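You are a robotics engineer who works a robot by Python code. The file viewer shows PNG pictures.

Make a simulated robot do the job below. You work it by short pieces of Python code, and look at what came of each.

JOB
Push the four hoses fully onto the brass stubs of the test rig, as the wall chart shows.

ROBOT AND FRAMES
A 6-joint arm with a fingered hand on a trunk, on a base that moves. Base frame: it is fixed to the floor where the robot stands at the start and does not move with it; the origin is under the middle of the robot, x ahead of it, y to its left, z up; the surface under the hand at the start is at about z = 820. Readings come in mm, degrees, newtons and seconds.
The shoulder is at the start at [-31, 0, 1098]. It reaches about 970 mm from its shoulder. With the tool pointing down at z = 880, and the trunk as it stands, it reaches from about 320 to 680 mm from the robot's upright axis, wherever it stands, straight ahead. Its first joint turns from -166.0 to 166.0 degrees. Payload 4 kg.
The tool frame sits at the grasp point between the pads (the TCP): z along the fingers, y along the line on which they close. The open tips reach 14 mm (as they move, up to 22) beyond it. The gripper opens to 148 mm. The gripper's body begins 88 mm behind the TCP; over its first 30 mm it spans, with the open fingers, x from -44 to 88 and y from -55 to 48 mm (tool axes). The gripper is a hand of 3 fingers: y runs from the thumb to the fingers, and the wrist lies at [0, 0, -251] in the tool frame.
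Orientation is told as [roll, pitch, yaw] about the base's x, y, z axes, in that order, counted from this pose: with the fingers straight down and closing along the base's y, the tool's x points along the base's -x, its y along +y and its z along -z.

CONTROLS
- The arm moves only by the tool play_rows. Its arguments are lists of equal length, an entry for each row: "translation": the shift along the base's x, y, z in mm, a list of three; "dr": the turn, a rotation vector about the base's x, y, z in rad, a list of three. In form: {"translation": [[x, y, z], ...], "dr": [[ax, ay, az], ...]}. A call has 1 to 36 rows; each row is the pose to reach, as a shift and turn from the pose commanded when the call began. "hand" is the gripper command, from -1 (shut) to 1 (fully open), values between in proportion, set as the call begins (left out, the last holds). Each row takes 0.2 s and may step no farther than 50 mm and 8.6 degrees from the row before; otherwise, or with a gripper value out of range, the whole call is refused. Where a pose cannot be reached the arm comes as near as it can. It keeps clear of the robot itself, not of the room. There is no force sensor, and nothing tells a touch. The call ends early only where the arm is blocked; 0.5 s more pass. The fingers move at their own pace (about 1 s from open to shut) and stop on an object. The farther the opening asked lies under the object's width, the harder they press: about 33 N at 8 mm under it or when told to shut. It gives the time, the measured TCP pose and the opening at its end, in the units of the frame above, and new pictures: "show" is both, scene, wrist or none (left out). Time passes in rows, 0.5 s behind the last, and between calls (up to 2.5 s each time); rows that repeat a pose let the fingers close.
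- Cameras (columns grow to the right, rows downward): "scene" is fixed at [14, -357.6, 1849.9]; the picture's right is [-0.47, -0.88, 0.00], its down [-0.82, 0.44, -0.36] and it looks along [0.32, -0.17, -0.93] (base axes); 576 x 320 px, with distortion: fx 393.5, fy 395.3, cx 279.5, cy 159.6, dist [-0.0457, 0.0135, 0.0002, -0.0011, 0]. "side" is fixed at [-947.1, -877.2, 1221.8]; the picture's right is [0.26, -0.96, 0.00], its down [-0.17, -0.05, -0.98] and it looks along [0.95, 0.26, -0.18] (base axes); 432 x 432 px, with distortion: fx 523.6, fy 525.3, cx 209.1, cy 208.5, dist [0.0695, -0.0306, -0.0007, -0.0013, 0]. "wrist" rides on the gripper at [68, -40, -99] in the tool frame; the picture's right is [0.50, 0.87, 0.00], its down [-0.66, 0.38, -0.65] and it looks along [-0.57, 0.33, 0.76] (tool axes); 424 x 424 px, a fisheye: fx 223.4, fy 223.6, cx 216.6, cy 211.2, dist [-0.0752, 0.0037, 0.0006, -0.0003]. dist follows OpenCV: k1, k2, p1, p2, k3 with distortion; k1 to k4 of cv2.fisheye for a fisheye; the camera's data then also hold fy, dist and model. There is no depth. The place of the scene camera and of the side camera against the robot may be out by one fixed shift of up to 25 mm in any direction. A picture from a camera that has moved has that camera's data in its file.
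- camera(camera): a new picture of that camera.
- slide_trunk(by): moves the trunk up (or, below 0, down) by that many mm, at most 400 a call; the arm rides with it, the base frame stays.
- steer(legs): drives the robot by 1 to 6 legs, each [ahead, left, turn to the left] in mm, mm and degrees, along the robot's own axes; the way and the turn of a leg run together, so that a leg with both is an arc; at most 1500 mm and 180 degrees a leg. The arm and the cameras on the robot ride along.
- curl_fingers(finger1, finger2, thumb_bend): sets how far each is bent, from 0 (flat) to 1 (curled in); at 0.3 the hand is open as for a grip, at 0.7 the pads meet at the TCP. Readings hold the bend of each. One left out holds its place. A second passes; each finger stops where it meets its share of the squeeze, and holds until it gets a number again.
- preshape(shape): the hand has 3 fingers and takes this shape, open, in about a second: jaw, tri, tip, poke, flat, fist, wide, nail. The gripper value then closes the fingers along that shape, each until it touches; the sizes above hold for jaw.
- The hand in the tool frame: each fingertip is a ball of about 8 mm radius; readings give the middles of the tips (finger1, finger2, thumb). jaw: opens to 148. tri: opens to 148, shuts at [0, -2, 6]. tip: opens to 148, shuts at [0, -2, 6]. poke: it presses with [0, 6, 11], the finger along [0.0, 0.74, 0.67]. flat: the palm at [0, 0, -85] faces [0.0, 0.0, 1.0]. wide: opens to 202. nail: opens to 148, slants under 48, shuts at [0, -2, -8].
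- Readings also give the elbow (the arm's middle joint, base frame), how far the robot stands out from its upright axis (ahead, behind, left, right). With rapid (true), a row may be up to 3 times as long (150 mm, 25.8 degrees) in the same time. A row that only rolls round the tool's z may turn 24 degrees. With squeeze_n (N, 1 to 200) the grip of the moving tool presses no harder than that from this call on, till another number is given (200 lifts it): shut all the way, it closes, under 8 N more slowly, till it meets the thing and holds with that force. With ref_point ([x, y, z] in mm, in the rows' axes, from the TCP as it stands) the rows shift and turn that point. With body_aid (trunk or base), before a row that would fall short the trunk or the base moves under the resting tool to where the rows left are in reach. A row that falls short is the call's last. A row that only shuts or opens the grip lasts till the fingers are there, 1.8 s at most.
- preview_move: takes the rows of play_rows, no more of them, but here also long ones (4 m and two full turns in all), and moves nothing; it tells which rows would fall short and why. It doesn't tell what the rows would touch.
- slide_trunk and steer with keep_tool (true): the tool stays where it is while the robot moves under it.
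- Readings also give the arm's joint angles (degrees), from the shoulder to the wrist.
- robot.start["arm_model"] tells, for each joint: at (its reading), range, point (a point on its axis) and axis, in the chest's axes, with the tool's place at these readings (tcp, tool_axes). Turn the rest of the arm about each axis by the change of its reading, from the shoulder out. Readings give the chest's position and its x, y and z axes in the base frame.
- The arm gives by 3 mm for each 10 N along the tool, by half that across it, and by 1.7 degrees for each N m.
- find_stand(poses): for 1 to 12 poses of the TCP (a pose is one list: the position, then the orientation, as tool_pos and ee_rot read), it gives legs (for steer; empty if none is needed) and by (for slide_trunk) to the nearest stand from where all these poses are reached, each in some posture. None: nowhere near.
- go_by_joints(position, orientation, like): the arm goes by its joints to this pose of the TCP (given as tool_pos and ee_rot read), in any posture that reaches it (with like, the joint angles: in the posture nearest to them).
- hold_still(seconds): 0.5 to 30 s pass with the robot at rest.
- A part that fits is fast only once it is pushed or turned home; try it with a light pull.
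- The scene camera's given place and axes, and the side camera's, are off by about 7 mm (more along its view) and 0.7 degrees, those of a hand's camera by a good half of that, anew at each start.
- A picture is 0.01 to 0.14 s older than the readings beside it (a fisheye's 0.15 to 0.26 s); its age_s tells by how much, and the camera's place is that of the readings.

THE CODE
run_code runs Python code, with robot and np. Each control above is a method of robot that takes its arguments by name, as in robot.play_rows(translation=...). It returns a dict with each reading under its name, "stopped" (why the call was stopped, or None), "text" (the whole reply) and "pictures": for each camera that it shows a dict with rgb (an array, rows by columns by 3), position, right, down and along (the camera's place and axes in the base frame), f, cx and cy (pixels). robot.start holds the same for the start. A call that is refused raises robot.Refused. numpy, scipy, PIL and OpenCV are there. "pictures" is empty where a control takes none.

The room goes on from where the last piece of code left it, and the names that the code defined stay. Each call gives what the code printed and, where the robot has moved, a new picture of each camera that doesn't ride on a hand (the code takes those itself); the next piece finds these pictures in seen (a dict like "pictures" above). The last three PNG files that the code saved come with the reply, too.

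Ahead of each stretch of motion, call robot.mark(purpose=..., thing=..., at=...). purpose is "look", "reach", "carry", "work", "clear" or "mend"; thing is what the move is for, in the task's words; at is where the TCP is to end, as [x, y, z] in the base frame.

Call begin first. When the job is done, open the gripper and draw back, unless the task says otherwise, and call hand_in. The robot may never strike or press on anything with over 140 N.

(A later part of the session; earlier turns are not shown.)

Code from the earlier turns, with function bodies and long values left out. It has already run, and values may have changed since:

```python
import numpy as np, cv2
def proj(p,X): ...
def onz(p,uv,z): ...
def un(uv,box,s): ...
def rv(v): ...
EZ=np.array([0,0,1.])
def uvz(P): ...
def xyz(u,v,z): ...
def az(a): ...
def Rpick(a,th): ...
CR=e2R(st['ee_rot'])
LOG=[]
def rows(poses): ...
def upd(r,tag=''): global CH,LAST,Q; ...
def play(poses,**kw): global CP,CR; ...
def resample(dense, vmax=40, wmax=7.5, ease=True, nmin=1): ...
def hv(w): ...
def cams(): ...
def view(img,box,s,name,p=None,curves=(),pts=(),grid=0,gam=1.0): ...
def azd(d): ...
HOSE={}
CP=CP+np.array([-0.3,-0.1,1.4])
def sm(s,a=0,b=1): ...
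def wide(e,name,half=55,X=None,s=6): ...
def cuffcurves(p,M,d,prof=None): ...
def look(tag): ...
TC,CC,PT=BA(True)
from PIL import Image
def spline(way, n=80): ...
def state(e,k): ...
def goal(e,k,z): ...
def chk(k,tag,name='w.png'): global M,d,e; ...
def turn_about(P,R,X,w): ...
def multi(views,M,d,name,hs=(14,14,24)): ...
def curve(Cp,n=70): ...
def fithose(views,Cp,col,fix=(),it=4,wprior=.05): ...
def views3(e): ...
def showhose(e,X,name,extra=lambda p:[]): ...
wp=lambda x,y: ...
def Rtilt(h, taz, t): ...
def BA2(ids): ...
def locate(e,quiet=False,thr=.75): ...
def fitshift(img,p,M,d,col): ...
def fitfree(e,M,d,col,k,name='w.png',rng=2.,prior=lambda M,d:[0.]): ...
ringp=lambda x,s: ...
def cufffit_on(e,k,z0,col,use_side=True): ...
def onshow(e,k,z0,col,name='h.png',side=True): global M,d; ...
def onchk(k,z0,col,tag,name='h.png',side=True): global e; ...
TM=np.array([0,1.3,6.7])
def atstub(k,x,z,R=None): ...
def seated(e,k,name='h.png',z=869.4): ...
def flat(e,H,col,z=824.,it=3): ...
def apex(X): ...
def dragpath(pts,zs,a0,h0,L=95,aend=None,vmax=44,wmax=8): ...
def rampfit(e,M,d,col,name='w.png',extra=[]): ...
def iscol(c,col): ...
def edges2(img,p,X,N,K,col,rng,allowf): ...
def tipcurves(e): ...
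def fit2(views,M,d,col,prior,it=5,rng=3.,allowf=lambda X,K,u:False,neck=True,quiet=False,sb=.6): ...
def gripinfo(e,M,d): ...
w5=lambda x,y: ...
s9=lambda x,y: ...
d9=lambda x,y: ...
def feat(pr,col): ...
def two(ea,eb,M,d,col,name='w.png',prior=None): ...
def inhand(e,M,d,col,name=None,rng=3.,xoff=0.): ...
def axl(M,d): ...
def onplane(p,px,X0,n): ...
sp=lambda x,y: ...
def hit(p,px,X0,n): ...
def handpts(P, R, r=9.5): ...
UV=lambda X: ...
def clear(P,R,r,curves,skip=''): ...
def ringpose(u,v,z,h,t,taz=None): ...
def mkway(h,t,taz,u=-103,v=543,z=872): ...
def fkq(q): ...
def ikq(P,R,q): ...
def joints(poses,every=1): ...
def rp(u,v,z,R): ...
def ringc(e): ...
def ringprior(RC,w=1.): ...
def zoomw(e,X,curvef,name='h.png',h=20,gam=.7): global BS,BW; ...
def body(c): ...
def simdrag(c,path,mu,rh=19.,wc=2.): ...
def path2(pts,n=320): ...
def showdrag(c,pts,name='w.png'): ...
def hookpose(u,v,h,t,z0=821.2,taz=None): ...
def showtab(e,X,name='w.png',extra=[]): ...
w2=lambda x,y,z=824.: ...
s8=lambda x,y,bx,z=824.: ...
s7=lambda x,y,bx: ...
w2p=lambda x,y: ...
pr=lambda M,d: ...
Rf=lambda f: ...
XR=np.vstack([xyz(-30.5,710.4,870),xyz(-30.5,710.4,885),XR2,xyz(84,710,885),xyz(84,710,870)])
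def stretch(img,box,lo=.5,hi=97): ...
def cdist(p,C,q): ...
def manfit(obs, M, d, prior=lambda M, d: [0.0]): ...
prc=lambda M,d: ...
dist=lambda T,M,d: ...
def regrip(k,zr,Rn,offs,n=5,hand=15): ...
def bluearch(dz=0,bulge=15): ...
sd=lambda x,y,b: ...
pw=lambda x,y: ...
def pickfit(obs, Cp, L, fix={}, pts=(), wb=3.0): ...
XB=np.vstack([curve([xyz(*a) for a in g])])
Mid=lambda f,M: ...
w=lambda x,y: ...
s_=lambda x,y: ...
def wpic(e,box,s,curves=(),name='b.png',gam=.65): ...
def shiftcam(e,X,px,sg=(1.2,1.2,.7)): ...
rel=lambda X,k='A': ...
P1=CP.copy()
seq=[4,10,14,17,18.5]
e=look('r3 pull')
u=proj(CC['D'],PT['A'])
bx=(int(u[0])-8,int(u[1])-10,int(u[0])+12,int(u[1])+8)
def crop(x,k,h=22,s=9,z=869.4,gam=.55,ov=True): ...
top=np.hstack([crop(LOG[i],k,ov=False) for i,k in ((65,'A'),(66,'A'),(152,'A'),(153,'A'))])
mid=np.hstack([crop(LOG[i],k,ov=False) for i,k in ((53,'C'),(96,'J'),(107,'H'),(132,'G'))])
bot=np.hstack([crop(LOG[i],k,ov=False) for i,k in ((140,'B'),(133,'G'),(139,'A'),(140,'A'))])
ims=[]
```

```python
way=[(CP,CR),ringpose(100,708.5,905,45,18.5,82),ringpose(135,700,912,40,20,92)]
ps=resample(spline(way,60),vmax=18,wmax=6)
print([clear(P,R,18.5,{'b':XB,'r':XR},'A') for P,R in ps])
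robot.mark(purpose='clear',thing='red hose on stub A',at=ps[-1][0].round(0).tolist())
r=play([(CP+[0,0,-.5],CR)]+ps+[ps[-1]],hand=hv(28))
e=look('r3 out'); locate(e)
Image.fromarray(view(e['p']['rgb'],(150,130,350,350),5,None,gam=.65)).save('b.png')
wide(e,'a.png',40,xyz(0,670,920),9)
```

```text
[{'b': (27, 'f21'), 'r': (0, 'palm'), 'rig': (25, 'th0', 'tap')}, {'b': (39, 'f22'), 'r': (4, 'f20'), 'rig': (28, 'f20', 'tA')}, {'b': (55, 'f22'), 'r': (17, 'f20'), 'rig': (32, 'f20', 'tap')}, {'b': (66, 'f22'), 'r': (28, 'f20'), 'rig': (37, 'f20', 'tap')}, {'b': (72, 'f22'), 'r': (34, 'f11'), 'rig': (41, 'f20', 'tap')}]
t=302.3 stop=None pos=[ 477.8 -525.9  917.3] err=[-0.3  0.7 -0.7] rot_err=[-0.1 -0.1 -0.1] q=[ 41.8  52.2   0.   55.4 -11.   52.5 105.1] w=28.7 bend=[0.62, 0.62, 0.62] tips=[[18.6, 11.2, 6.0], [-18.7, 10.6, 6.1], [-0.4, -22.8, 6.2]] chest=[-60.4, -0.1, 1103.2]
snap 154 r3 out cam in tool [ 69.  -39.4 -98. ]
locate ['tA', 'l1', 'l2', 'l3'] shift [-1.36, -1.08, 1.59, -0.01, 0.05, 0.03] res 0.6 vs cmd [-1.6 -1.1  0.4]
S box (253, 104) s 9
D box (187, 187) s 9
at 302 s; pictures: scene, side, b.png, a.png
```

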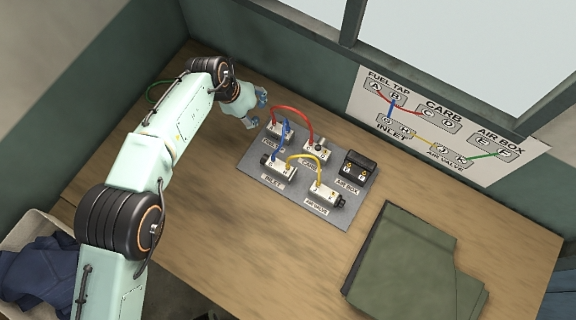

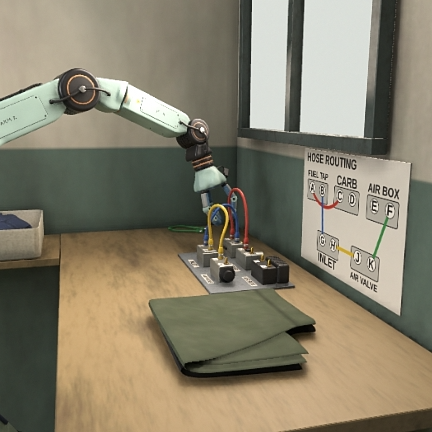

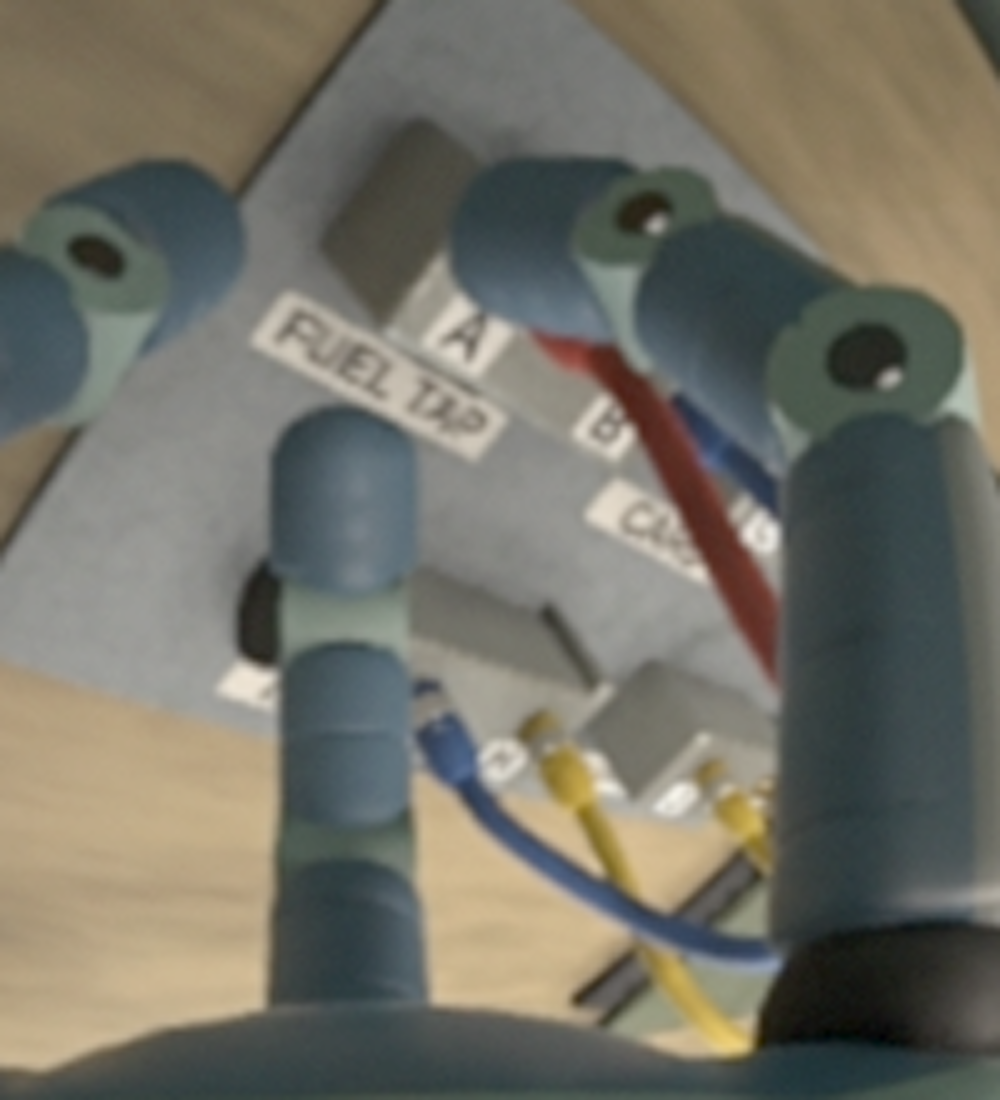

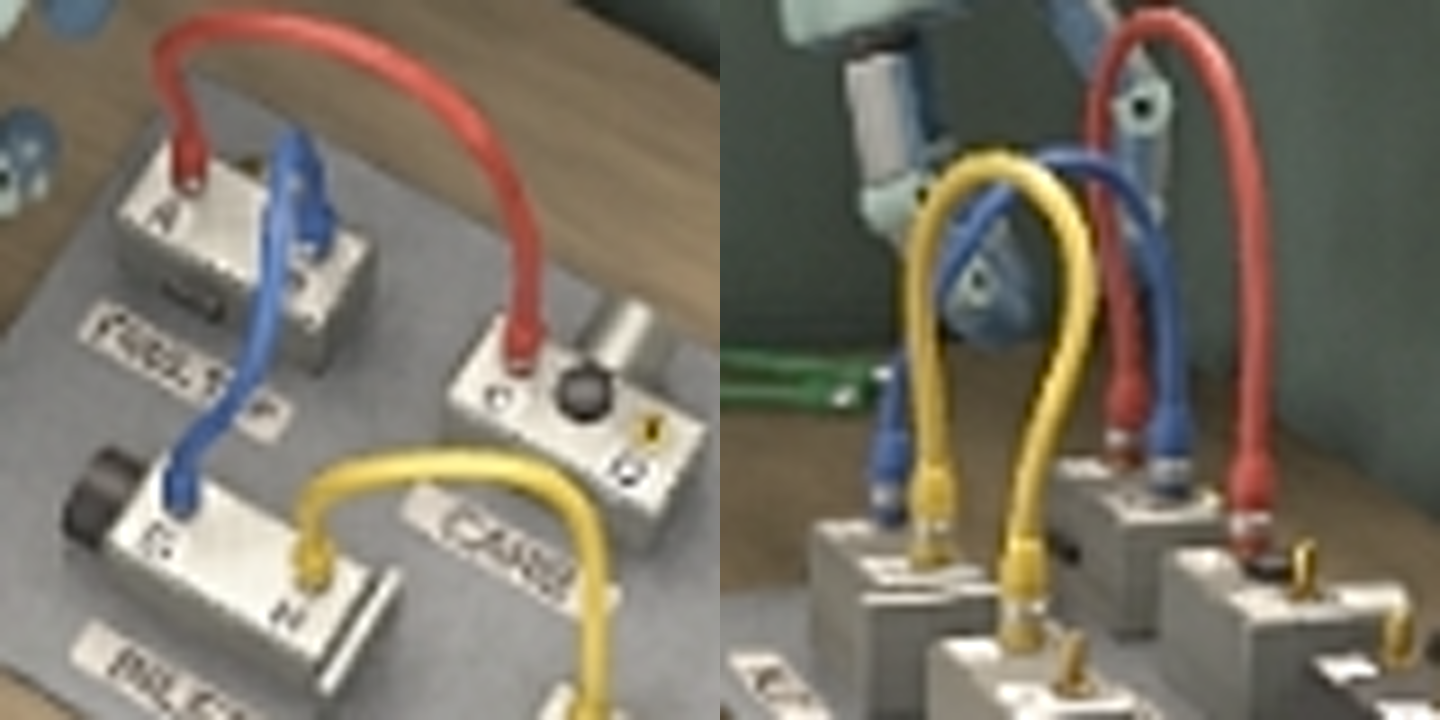

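```python
H=hookpose(436,648,5,26,z0=850)
way=[(CP,CR),hookpose(290,672,22,23,z0=895,taz=125),H]
ps=resample(spline(way,100),vmax=44,wmax=8)
print(joints(ps).round(0))
def wallc(P,R):
    X,rad,nm=handpts(P,R); U=UV(X); D=488-U[:,0]-rad; i=D.argmin(); return round(D[i]),nm[i]
print([wallc(*p) for p in ps[-3:]],wallc(*hookpose(436,648,5,26,z0=822)))
t,d=rows(ps+[hookpose(436,648,5,26,z0=822)]); print(robot.preview_move(translation=t,dr=d)['text'])
print(joints([hookpose(436,648,5,26,z0=822)]))
e['S']=seen['scene']
Xg=np.array(HOSE['g']); u=proj(CC['S'],Xg); c=((u.min(0)+u.max(0))/2).astype(int)
Image.fromarray(view(LOG[142]['S']['rgb'],(c[0]-40,c[1]-40,c[0]+40,c[1]+40),10,None,CC['S'],[(Xg,1),np.array([xyz(488,500,820),xyz(488,853,820),xyz(300,853,820)])],pts=[xyz(436,648,822)],gam=.7)).save('a.png')
```

```text
[[ 41.  52.  56. -10.  52. 107.]
 [ 39.  51.  56.  -9.  51. 111.]
 [ 37.  51.  57.  -8.  48. 118.]
 [ 34.  50.  58.  -7.  46. 124.]
 [ 32.  51.  58.  -7.  43. 131.]
 [ 30.  53.  55.  -4.  43. 136.]
 [ 28.  55.  52.  -1.  42. 140.]
 [ 26.  58.  48.   2.  42. 144.]
 [ 25.  60.  45.   4.  41. 147.]
 [ 24.  61.  44.   5.  41. 149.]]
[(54, 'th2'), (31, 'th2'), (20, 'th2')] (20, 'th2')
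every row is in reach
fingertips at the last pose, as now bent (base frame): [[699.0, -349.0, 833.0], [698.0, -312.0, 824.0], [729.0, -327.0, 841.0]]
[[ 24.1  64.   43.3   5.   38.7 148.8]]
at 302 s; pictures: scene, side, a.png
```

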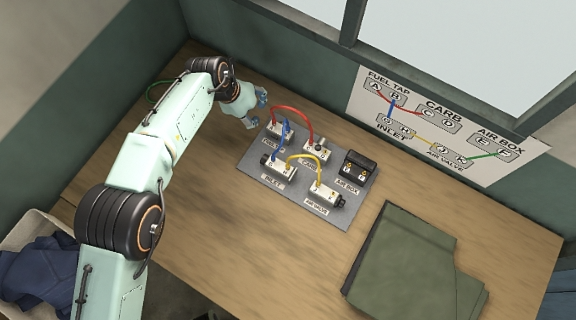

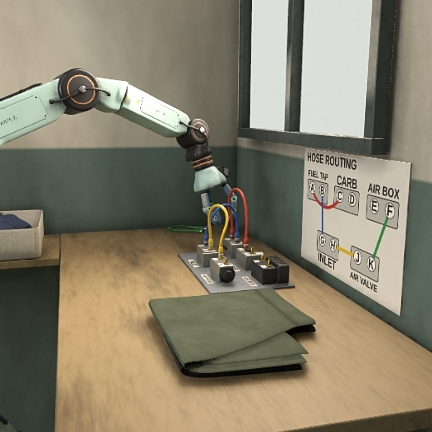

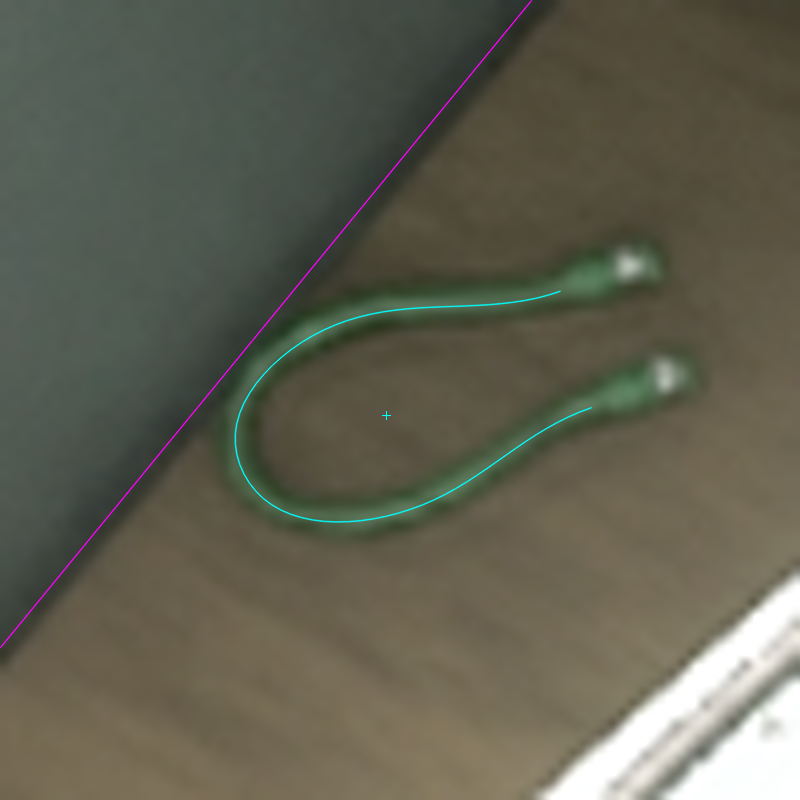

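```python
H=hookpose(431,648,5,26,z0=848)
way=[(CP,CR),hookpose(290,672,22,23,z0=892,taz=125),H]
ps=resample(spline(way,100),vmax=44,wmax=8)
robot.mark(purpose='reach',thing='green hose (hook its loop)',at=hookpose(433,648,5,26,z0=822)[0].round(0).tolist())
r=play(ps+[ps[-1]]*2,hand=-1,squeeze_n=10)
e=look('g hover'); locate(e)
Image.fromarray(view(e['p']['rgb'],(0,0,424,424),2.5,None,e['cam'],[(Xg,1),np.array([xyz(488,v,820) for v in range(500,853,10)])],pts=[xyz(433,648,822)],gam=.7)).save('b.png')
```

```text
t=304.8 stop=None pos=[ 701.6 -330.7  863.5] err=[ 0.2  0.5 -0.9] rot_err=[-0.2 -0.2  0.1] q=[ 24.5  61.2   0.   45.    5.   39.6 148.3] w=0.0 bend=[0.7, 0.7, 0.7] tips=[[5.8, 3.5, 5.8], [-5.4, 3.2, 5.7], [1.0, -6.8, 6.8]] chest=[-60.4, -0.1, 1103.2]
snap 155 g hover cam in tool [ 69.8 -40.2 -98.3]
locate [] shift [0.0, 0.0, 0.0, 0.0, 0.0, 0.0] res None vs cmd [ 0.5 -0.3 -1.1]
at 305 s; pictures: scene, side, b.png
```

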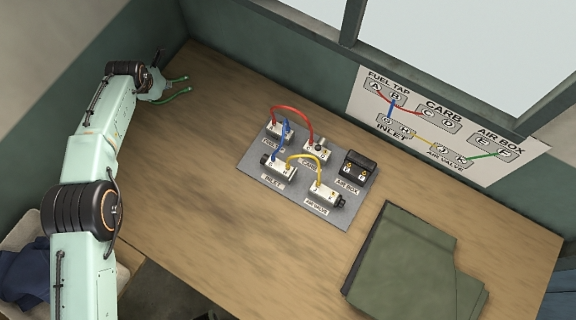

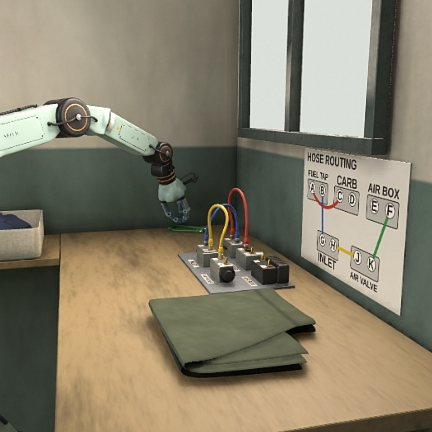

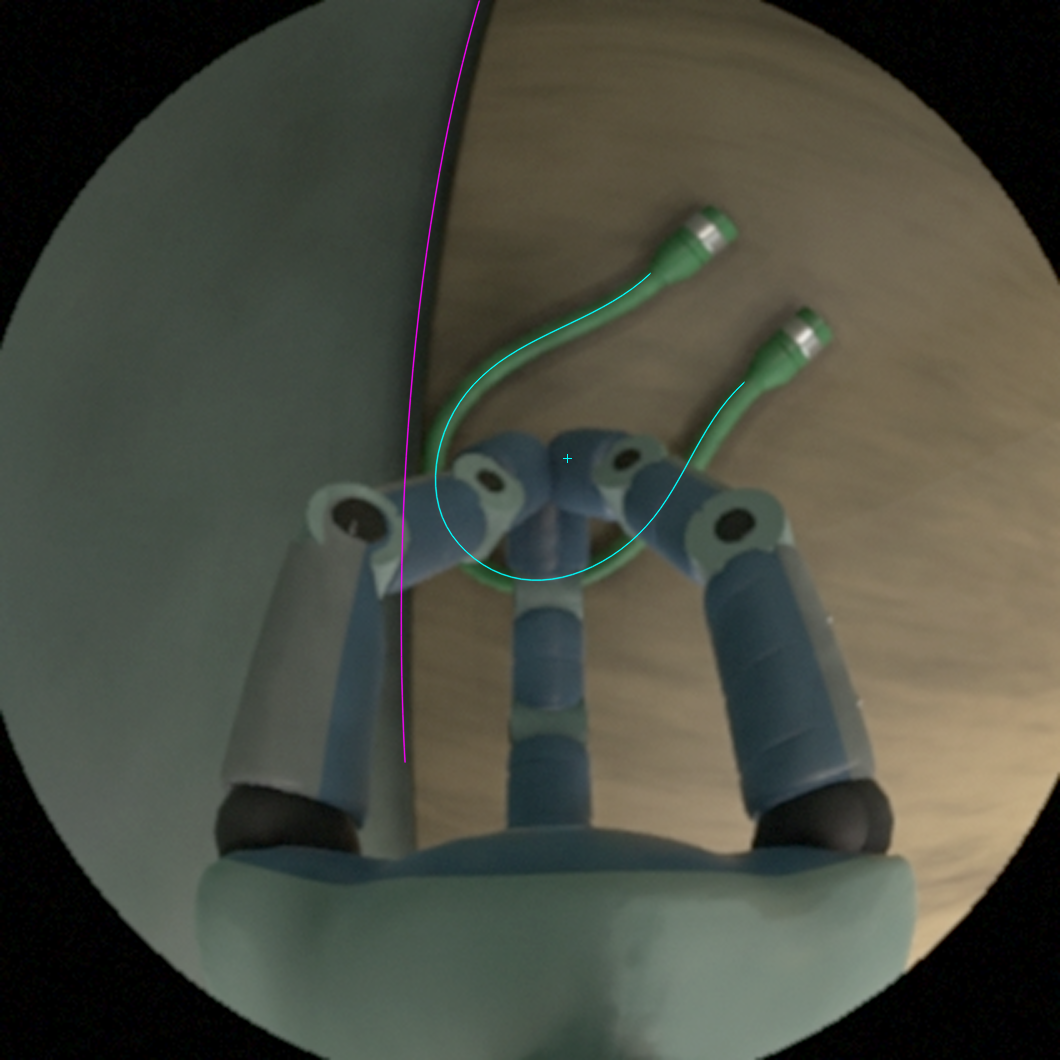

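```python
HOSE['g']=flat(e,Xg,'g',z=824.); Xg=np.array(HOSE['g']); print(UV(Xg)[::6].round(0).tolist())
pts=[(433,647),(443,625),(443,595),(420,552),(365,517),(280,500),(170,500)]
showdrag('g',pts)
P=path2(pts); s=np.r_[0,np.cumsum(np.linalg.norm(np.diff(P,axis=0),axis=1))]
dense=[(CP,CR),hookpose(*P[0],5,28,z0=834,taz=172)]
for (u,v),x in zip(P[6:],s[6:]):
    t=29*(1-sm(x,60,300)); dense.append(hookpose(u,v,5+12*sm(x,100,380),t,z0=822+8*(1-sm(x,4,16)),taz=178))
ps=resample(dense,vmax=24,wmax=5)
print(len(ps)); J=joints(ps).round(0)
for p,j in zip(ps,J): print(uvz(p[0]).round(0),j,wallc(*p))
t,d=rows(ps); print(robot.preview_move(translation=t,dr=d)['text'])
```

```text
pts 34 half width 3.49
[[414.0, 706.0, 824.0], [430.0, 692.0, 824.0], [448.0, 681.0, 824.0], [464.0, 666.0, 824.0], [474.0, 646.0, 824.0], [473.0, 624.0, 824.0], [460.0, 608.0, 824.0], [440.0, 605.0, 824.0], [420.0, 614.0, 824.0], [405.0, 631.0, 824.0], [395.0, 651.0, 824.0], [387.0, 670.0, 824.0]]
0.1 apex [153. 488. 824.] az 11 min u 151
0.4 apex [164. 457. 824.] az -29 min u 148
1.0 apex [158. 453. 824.] az -25 min u 144
20
[430. 646. 861.] [ 25.  61.  46.   8.  39. 146.] (26, 'th2')
[430. 645. 855.] [ 26.  62.  46.  15.  38. 140.] (28, 'th2')
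[433. 641. 846.] [ 27.  62.  47.  24.  38. 133.] (29, 'th2')
[440. 626. 838.] [ 27.  61.  51.  26.  36. 131.] (23, 'th1')
[442. 603. 838.] [ 25.  57.  59.  28.  31. 130.] (21, 'th1')
[437. 581. 838.] [ 25.  54.  67.  31.  28. 127.] (26, 'th1')
[426. 561. 838.] [ 24.  51.  73.  32.  26. 125.] (36, 'th2')
[411. 544. 837.] [ 24.  48.  77.  30.  26. 127.] (49, 'th2')
[393. 531. 837.] [ 24.  47.  80.  26.  27. 129.] (64, 'th2')
[373. 520. 837.] [ 25.  45.  81.  21.  30. 132.] (81, 'th2')
[352. 512. 837.] [ 26.  45.  82.  17.  33. 134.] (99, 'th2')
[330. 506. 837.] [ 26.  44.  82.  13.  37. 135.] (117, 'th2')
[308. 503. 837.] [ 27.  44.  82.  10.  40. 135.] (137, 'th2')
[285. 500. 836.] [ 29.  44.  83.   8.  43. 134.] (157, 'th2')
[263. 499. 836.] [ 30.  43.  84.   7.  44. 132.] (178, 'th2')
[240. 499. 836.] [ 32.  43.  86.   7.  44. 129.] (198, 'wrist')
[218. 499. 836.] [ 34.  42.  88.   7.  43. 126.] (220, 'wrist')
[195. 499. 836.] [ 36.  41.  91.   8.  42. 122.] (243, 'wrist')
[178. 500. 836.] [ 37.  40.  92.   8.  41. 120.] (260, 'wrist')
[170. 500. 836.] [ 38.  40.  93.   8.  41. 119.] (268, 'wrist')
every row is in reach
fingertips at the last pose, as now bent (base frame): [[403.0, -347.0, 830.0], [400.0, -336.0, 830.0], [411.0, -338.0, 830.0]]
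at 305 s; pictures: scene, side, w.png
```

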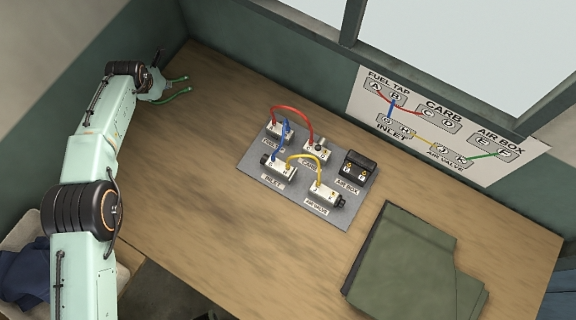

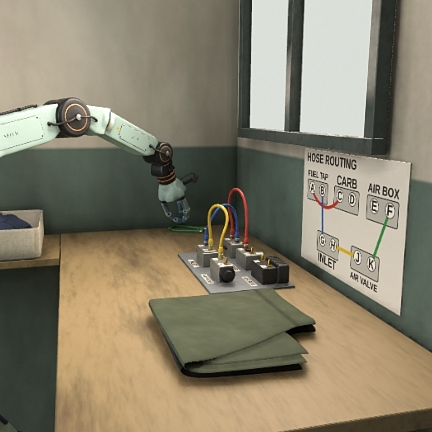

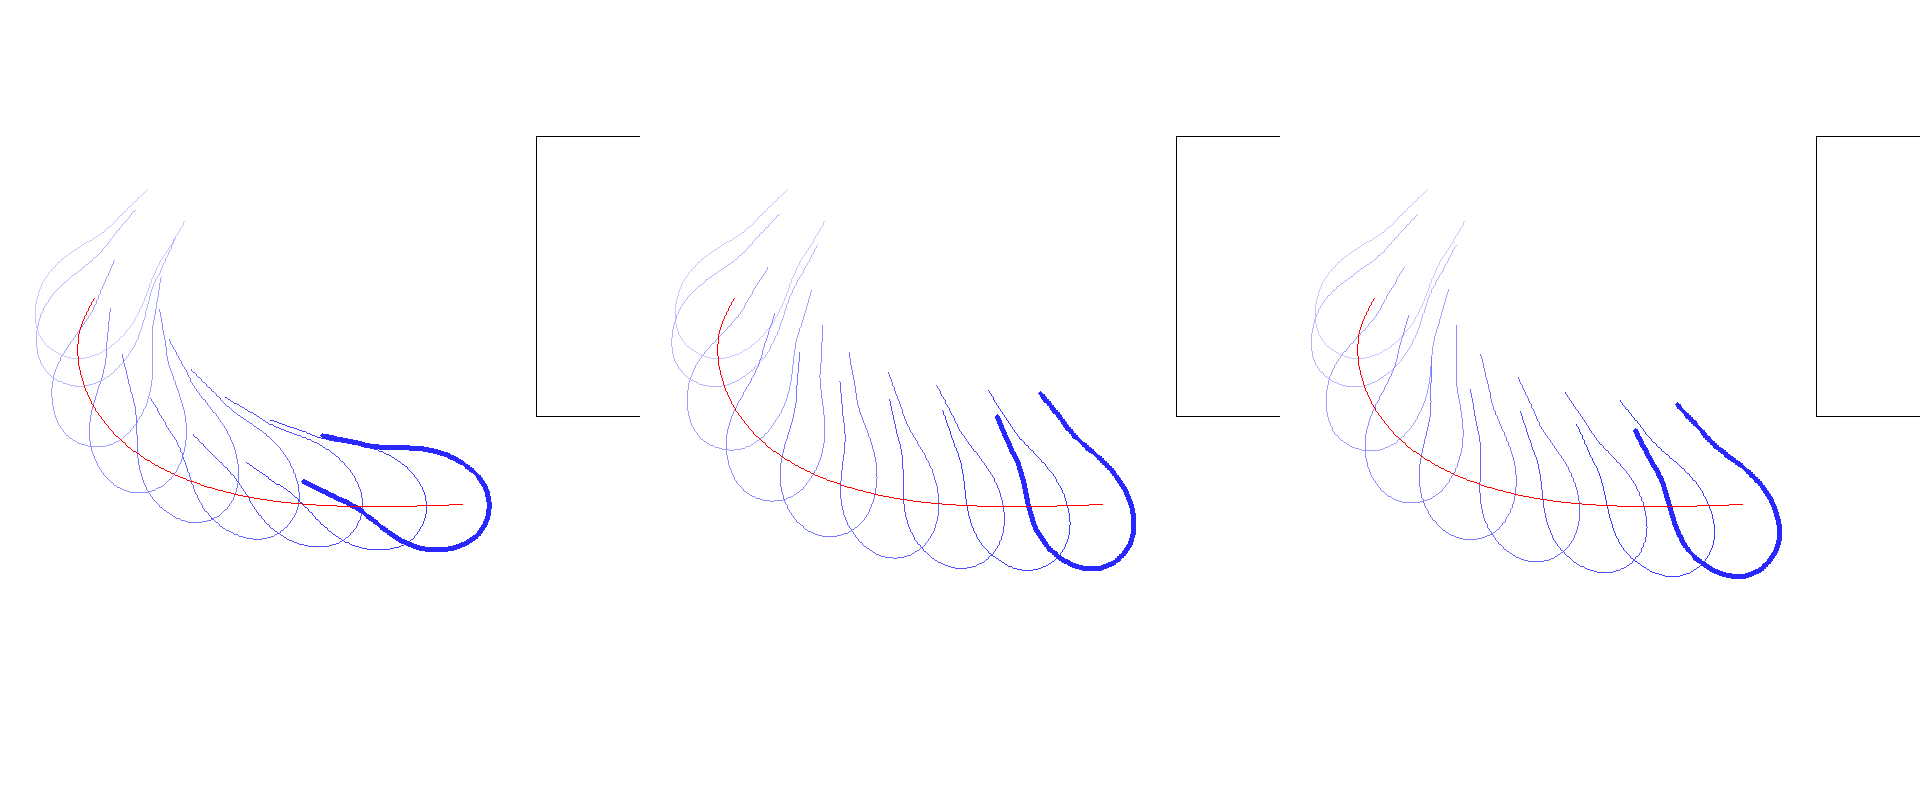

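```python
pts=[(434,643),(443,622),(443,595),(420,552),(365,515),(280,496),(175,495)]
P=path2(pts); s=np.r_[0,np.cumsum(np.linalg.norm(np.diff(P,axis=0),axis=1))]
dense=[hookpose(*P[0],5,28,z0=822.5,taz=174)]
for (u,v),x in zip(P[3:],s[3:]):
    t=28*(1-sm(x,50,290)); dense.append(hookpose(u,v,5+14*sm(x,100,380),t,z0=822.3,taz=174))
ps=[hookpose(432,647,5,27,z0=840,taz=163),hookpose(433,645,5,28,z0=828,taz=171),dense[0]]+resample(dense,vmax=24,wmax=5)
robot.mark(purpose='carry',thing='green hose (draw it out of the corner)',at=ps[-1][0].round(0).tolist())
r=play(ps+[ps[-1]]*2)
e=look('g dragged'); locate(e)
Image.fromarray(view(e['p']['rgb'],(0,0,424,424),2.5,None,gam=.75)).save('b.png')
```

```text
t=309.5 stop=None pos=[ 405.1 -333.1  836. ] err=[-0.4  0.4 -0.3] rot_err=[ 0.1  0.1 -0.2] q=[ 37.5  39.5   0.   93.5   8.3  40.3 117.8] w=0.0 bend=[0.7, 0.71, 0.7] tips=[[5.8, 2.8, 5.5], [-5.4, 3.2, 5.7], [1.0, -6.8, 6.8]] chest=[-60.5, 0.0, 1103.2]
snap 156 g dragged cam in tool [  67.3  -39.1 -100. ]
locate [] shift [0.0, 0.0, 0.0, 0.0, 0.0, 0.0] res None vs cmd [-0.  -2.   0.4]
at 309 s; pictures: scene, side, b.png
```

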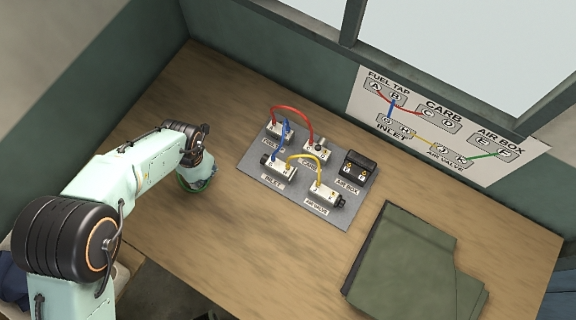

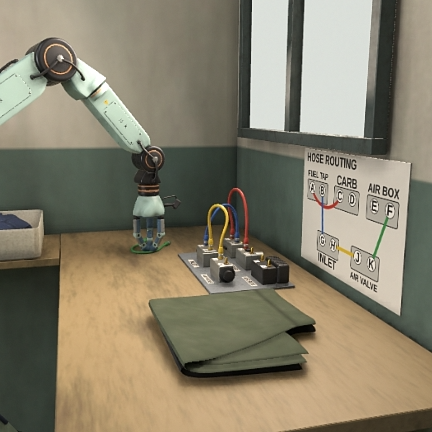

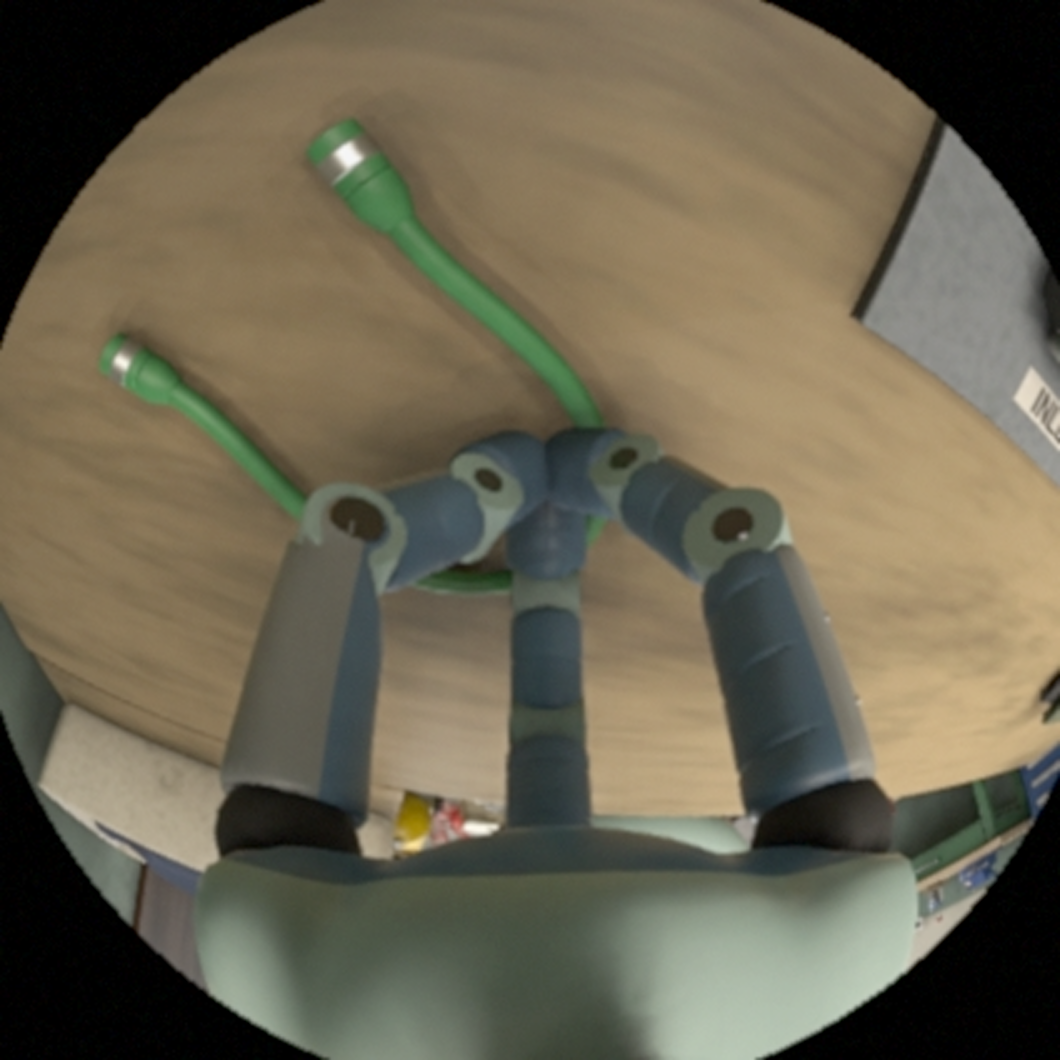

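```python
W=[(400,228),(450,275),(510,328),(560,378),(592,425),(598,525),(505,582),(440,582),(300,505),(240,448),(175,390)]
Cp=np.array([onz(e['cam'],un(q,(0,0),2.5),823.5) for q in W]); print(UV(Cp).round(0).tolist())
X=curve(Cp); X=flat(e,X,'g',823.5,2); A,a=apex(X); print(uvz(A),a,np.linalg.norm(np.diff(X,axis=0),axis=1).sum(),uvz(X[len(X)//2]))
for q in [(333,135),(112,352)]: print(uvz(onz(e['cam'],un(q,(0,0),2.5),826)))
showtab(e,X)
```

```text
[[224.0, 544.0, 824.0], [211.0, 536.0, 824.0], [195.0, 527.0, 824.0], [180.0, 519.0, 824.0], [169.0, 509.0, 824.0], [156.0, 480.0, 824.0], [174.0, 450.0, 824.0], [193.0, 444.0, 824.0], [239.0, 461.0, 824.0], [259.0, 477.0, 824.0], [282.0, 491.0, 824.0]]
pts 34 half width 3.56
[163.7 459.7 823.5] -6.728159452413924 259.31204999806744 [171.9 451.  823.5]
[243.6 563.8 826. ]
[305.3 501.7 826. ]
(136, 120, 242, 226)
at 309 s; pictures: w.png
```

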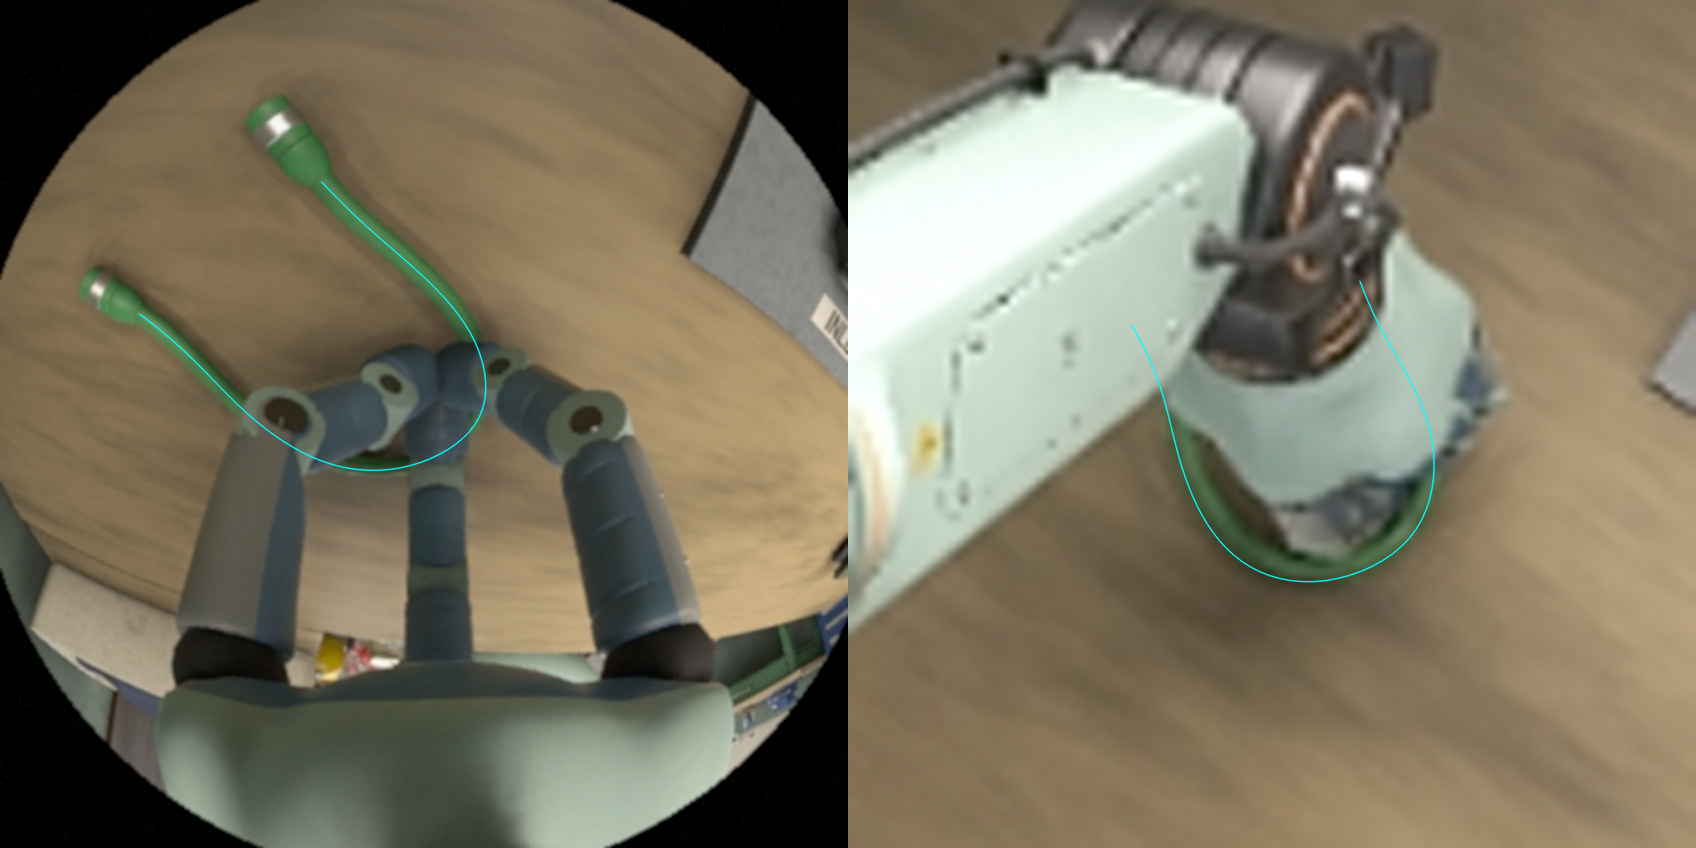

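```python
Rn=Rpick(-7,0); T=xyz(173,455,864)
way=[(CP,CR),(CP+xyz(3,-3,14),rv(EZ*np.radians(-5))@CR),(T,Rn)]
ps=resample(spline(way,60),vmax=24,wmax=9)
robot.mark(purpose='reach',thing='green hose (pinch its bend)',at=xyz(172,453,821).round(0).tolist())
r=play(ps)
r=robot.preshape(shape='nail'); upd(r)
e=look('g nail'); locate(e)
X=flat(e,X,'g',823.5,3); A,a=apex(X); print(uvz(A),a,np.linalg.norm(np.diff(X,axis=0),axis=1).sum(),uvz(X[len(X)//2]))
showtab(e,X)
```

```text
t=310.9 stop=None pos=[ 383.6 -301.6  865.2] err=[ 0.4 -1.4  1.2] rot_err=[-0.2 -0.3 -0.1] q=[ 36.5  32.2   0.  102.5   8.4  38.1 144.3] w=0.0 bend=[0.7, 0.71, 0.7] tips=[[6.0, 2.9, 6.1], [-5.4, 3.2, 5.7], [1.0, -6.8, 6.8]] chest=[-60.4, -0.1, 1103.2]
t=311.8 stop=None pos=[ 383.7 -301.6  865.6] err=[ 0.5 -1.4  1.6] rot_err=[-0.2 -0.3  0. ] q=[ 36.5  32.2   0.  102.5   8.4  38.2 144.2] w=140.3 bend=[0.32, 0.32, 0.32] tips=[[67.8, 38.9, 7.0], [-67.7, 39.6, 7.1], [-0.1, -80.0, 6.6]] chest=[-60.4, -0.1, 1103.2]
snap 157 g nail cam in tool [ 67.3 -38.6 -97.7]
locate [] shift [0.0, 0.0, 0.0, 0.0, 0.0, 0.0] res None vs cmd [-0.6 -0.6  0.9]
pts 60 half width 3.55
[170.6 451.6 823.5] -7.283481501440215 258.2057997805643 [173.  448.8 823.5]
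(134, 120, 240, 226)
at 312 s; pictures: scene, side, w.png
```

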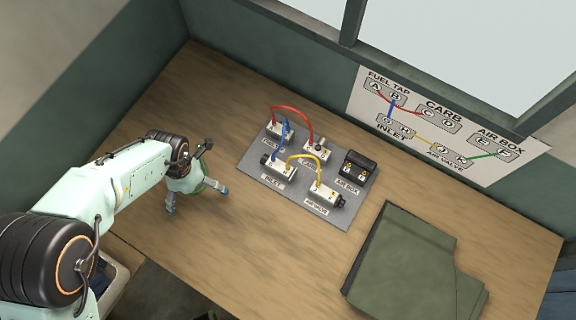

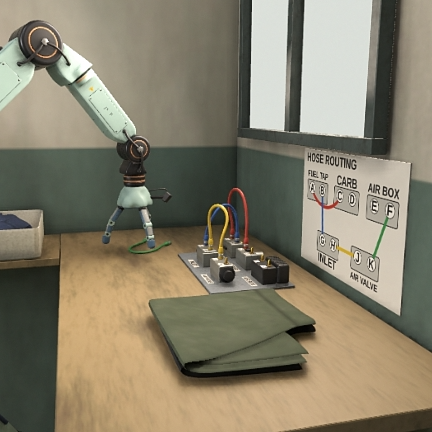

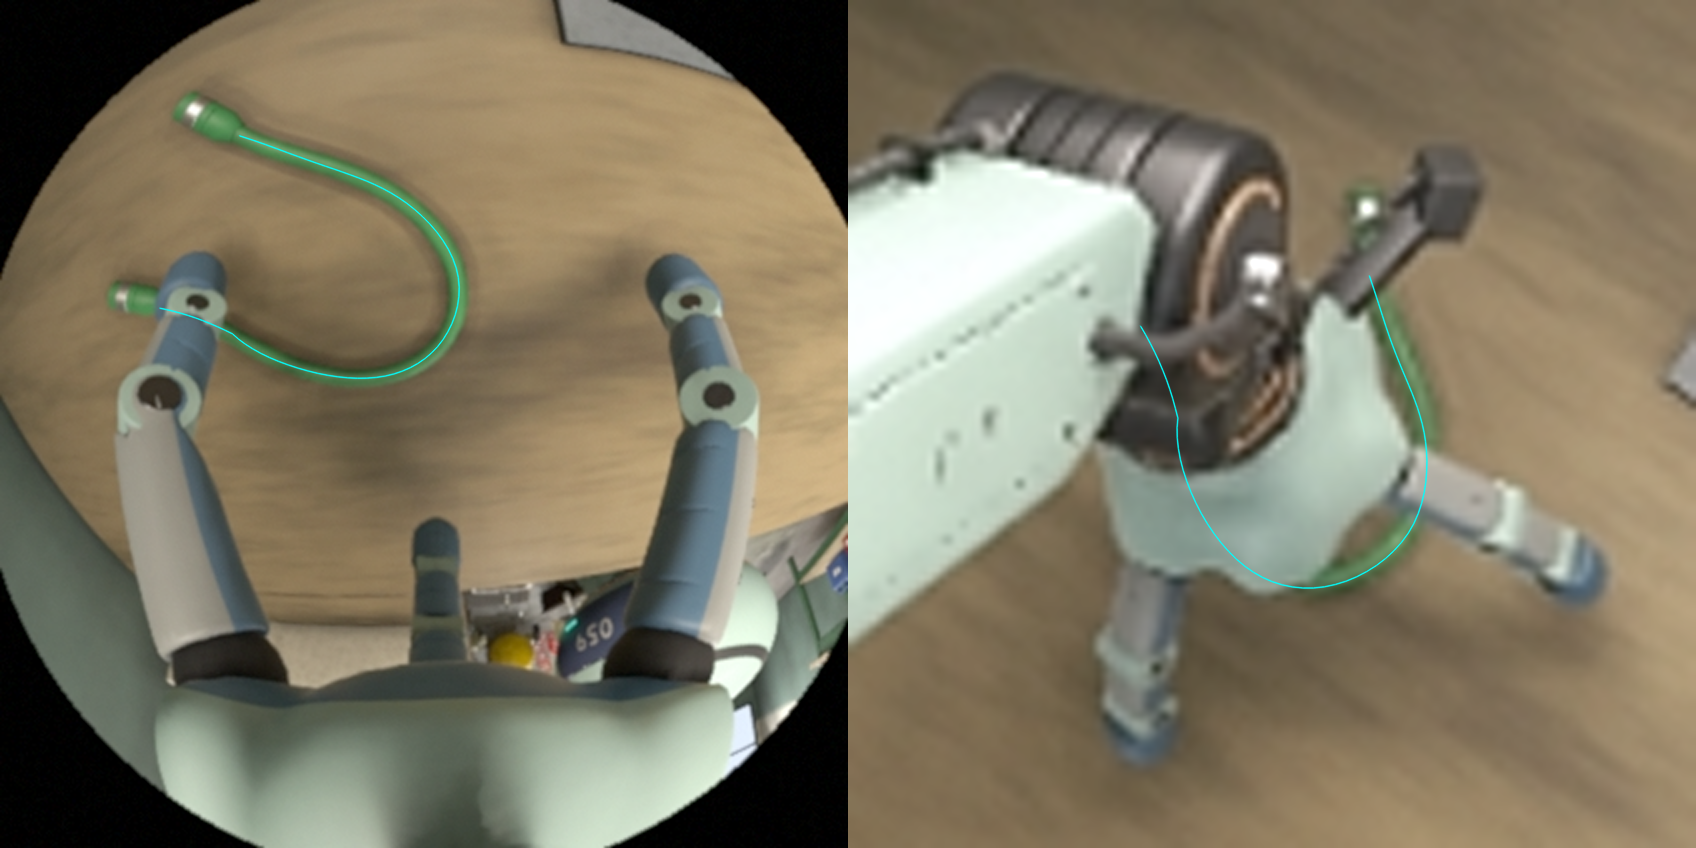

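```python
print([(LOG[i]['tag'],uvz(LOG[i]['CP']),uvz(LOG[i]['MP']),LOG[i]['tips'].tolist()) for i in (111,112,113)])
Xg=X.copy()
T=xyz(171.5,450.7,821)-3*az(-7)
P0=CP.copy(); zs=[862,858,851,842,833,826,822.5,821]
ps=[(np.r_[(P0+(T-P0)*sm((k+1)/4))[:2],z],CR) for k,z in enumerate(zs)]
r=play(ps+[ps[-1]]*2,hand=hv(30),squeeze_n=5)
e=look('g down'); locate(e)
wpic(e,(150,120,290,260),6,[(Xg,1)],gam=.75)
```

```text
[('b down', array([115.5, 512. , 820.6]), array([115.3, 512.4, 820.6]), [[20.2, 12.0, -7.7], [-20.1, 11.7, -8.2], [-0.3, -27.6, -8.0]]), ('b pinch', array([115.5, 512. , 821.1]), array([116.1, 513.1, 822.1]), [[8.9, 4.4, -6.1], [-7.6, 3.9, -5.3], [0.0, -11.7, -5.5]]), ('b lift', array([115.5, 512. , 849.1]), array([115.3, 512.9, 847.5]), [[8.1, 3.6, -6.7], [-7.6, 3.9, -5.3], [0.0, -11.7, -5.5]])]
t=314.4 stop=None pos=[ 377.8 -295.6  822.7] err=[1.1 1.4 1.7] rot_err=[0.  0.  0.2] q=[ 36.   36.4   0.  103.6   9.6  33.2 143.1] w=31.6 bend=[0.67, 0.67, 0.54] tips=[[19.5, 11.5, -7.7], [-19.6, 12.2, -8.8], [0.4, -26.0, -6.5]] chest=[-60.5, 0.0, 1103.1]
snap 158 g down cam in tool [ 69.1 -38.9 -99.4]
locate [] shift [0.0, 0.0, 0.0, 0.0, 0.0, 0.0] res None vs cmd [ 1.4 -1.4  1.8]
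(150, 120, 290, 260) 6
at 314 s; pictures: scene, side, b.png
```

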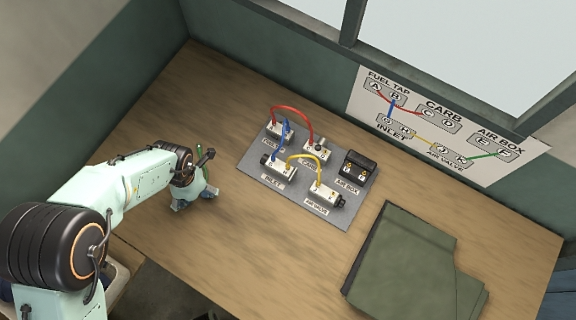

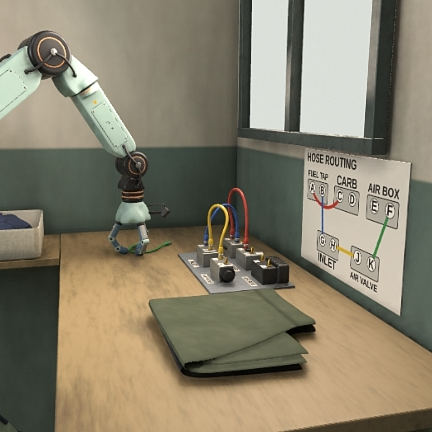

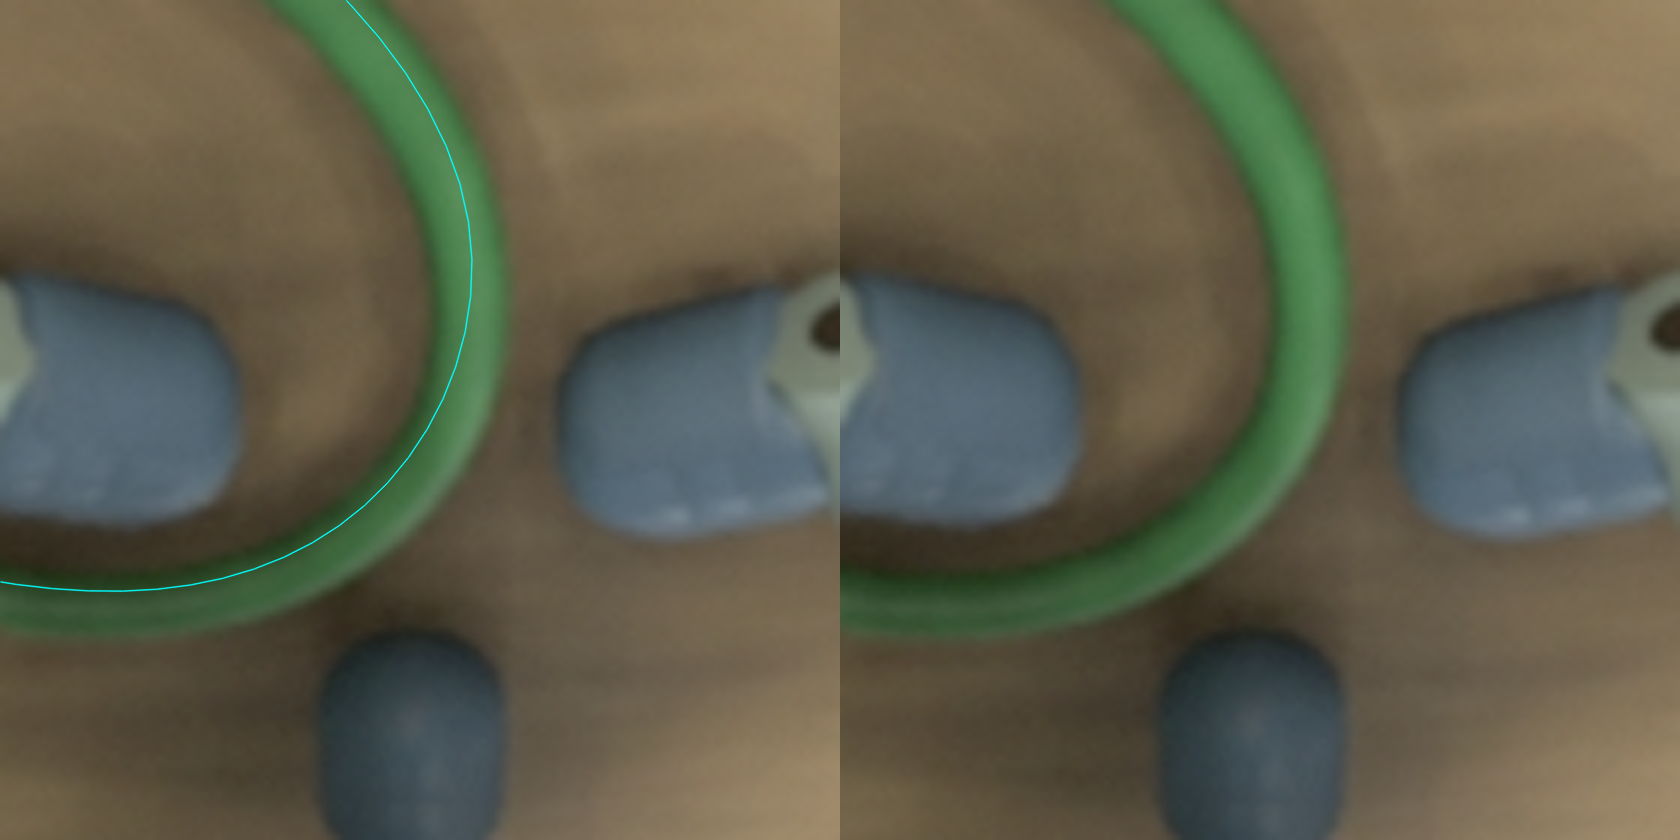

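```python
r=play([(CP+[0,0,-1.0],CR)])
r=play([(CP+[0,0,.5],CR)],hand=-1,squeeze_n=5)
print(r['gripper_width'])
robot.mark(purpose='carry',thing='green hose (lay its bend on the cloth so that a cuff can be gripped)',at=xyz(-362,486,874).round(0).tolist())
P0=CP.copy()
r=play([(P0+[0,0,z],CR) for z in (6,14,22,28,28,28)])
e=look('g lift'); locate(e)
Image.fromarray(view(e['p']['rgb'],(0,0,424,424),2.5,None,gam=.75)).save('b.png')
```

```text
t=315.1 stop=None pos=[ 377.8 -295.   820.9] err=[1.1 2.  0.9] rot_err=[0.  0.  0.1] q=[ 36.   36.6   0.  103.7   9.7  32.9 143.1] w=29.9 bend=[0.67, 0.67, 0.55] tips=[[19.5, 11.5, -7.7], [-19.5, 11.2, -7.4], [-0.2, -22.8, -7.9]] chest=[-60.5, -0.1, 1103.1]
t=316.6 stop=None pos=[ 376.8 -296.3  821.5] err=[0.1 0.7 1. ] rot_err=[0.  0.  0.1] q=[ 36.   36.5   0.  103.7   9.6  33.  143.2] w=1.6 bend=[0.73, 0.73, 0.63] tips=[[8.9, 5.4, -5.1], [-9.5, 4.4, -7.1], [-0.3, -11.1, -7.2]] chest=[-60.5, -0.1, 1103.1]
1.6
t=318.1 stop=None pos=[ 378.4 -297.4  847.2] err=[ 1.7 -0.4 -1.3] rot_err=[0.  0.  0.1] q=[ 36.3  33.6   0.  103.7   9.   35.9 143.6] w=1.2 bend=[0.73, 0.73, 0.63] tips=[[8.9, 5.4, -5.1], [-9.5, 4.4, -7.1], [0.4, -9.9, -7.3]] chest=[-60.3, -0.2, 1103.2]
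snap 159 g lift cam in tool [ 68.4 -38.  -98.6]
locate [] shift [0.0, 0.0, 0.0, 0.0, 0.0, 0.0] res None vs cmd [ 0.8 -0.4 -1.4]
at 318 s; pictures: scene, side, b.png
```

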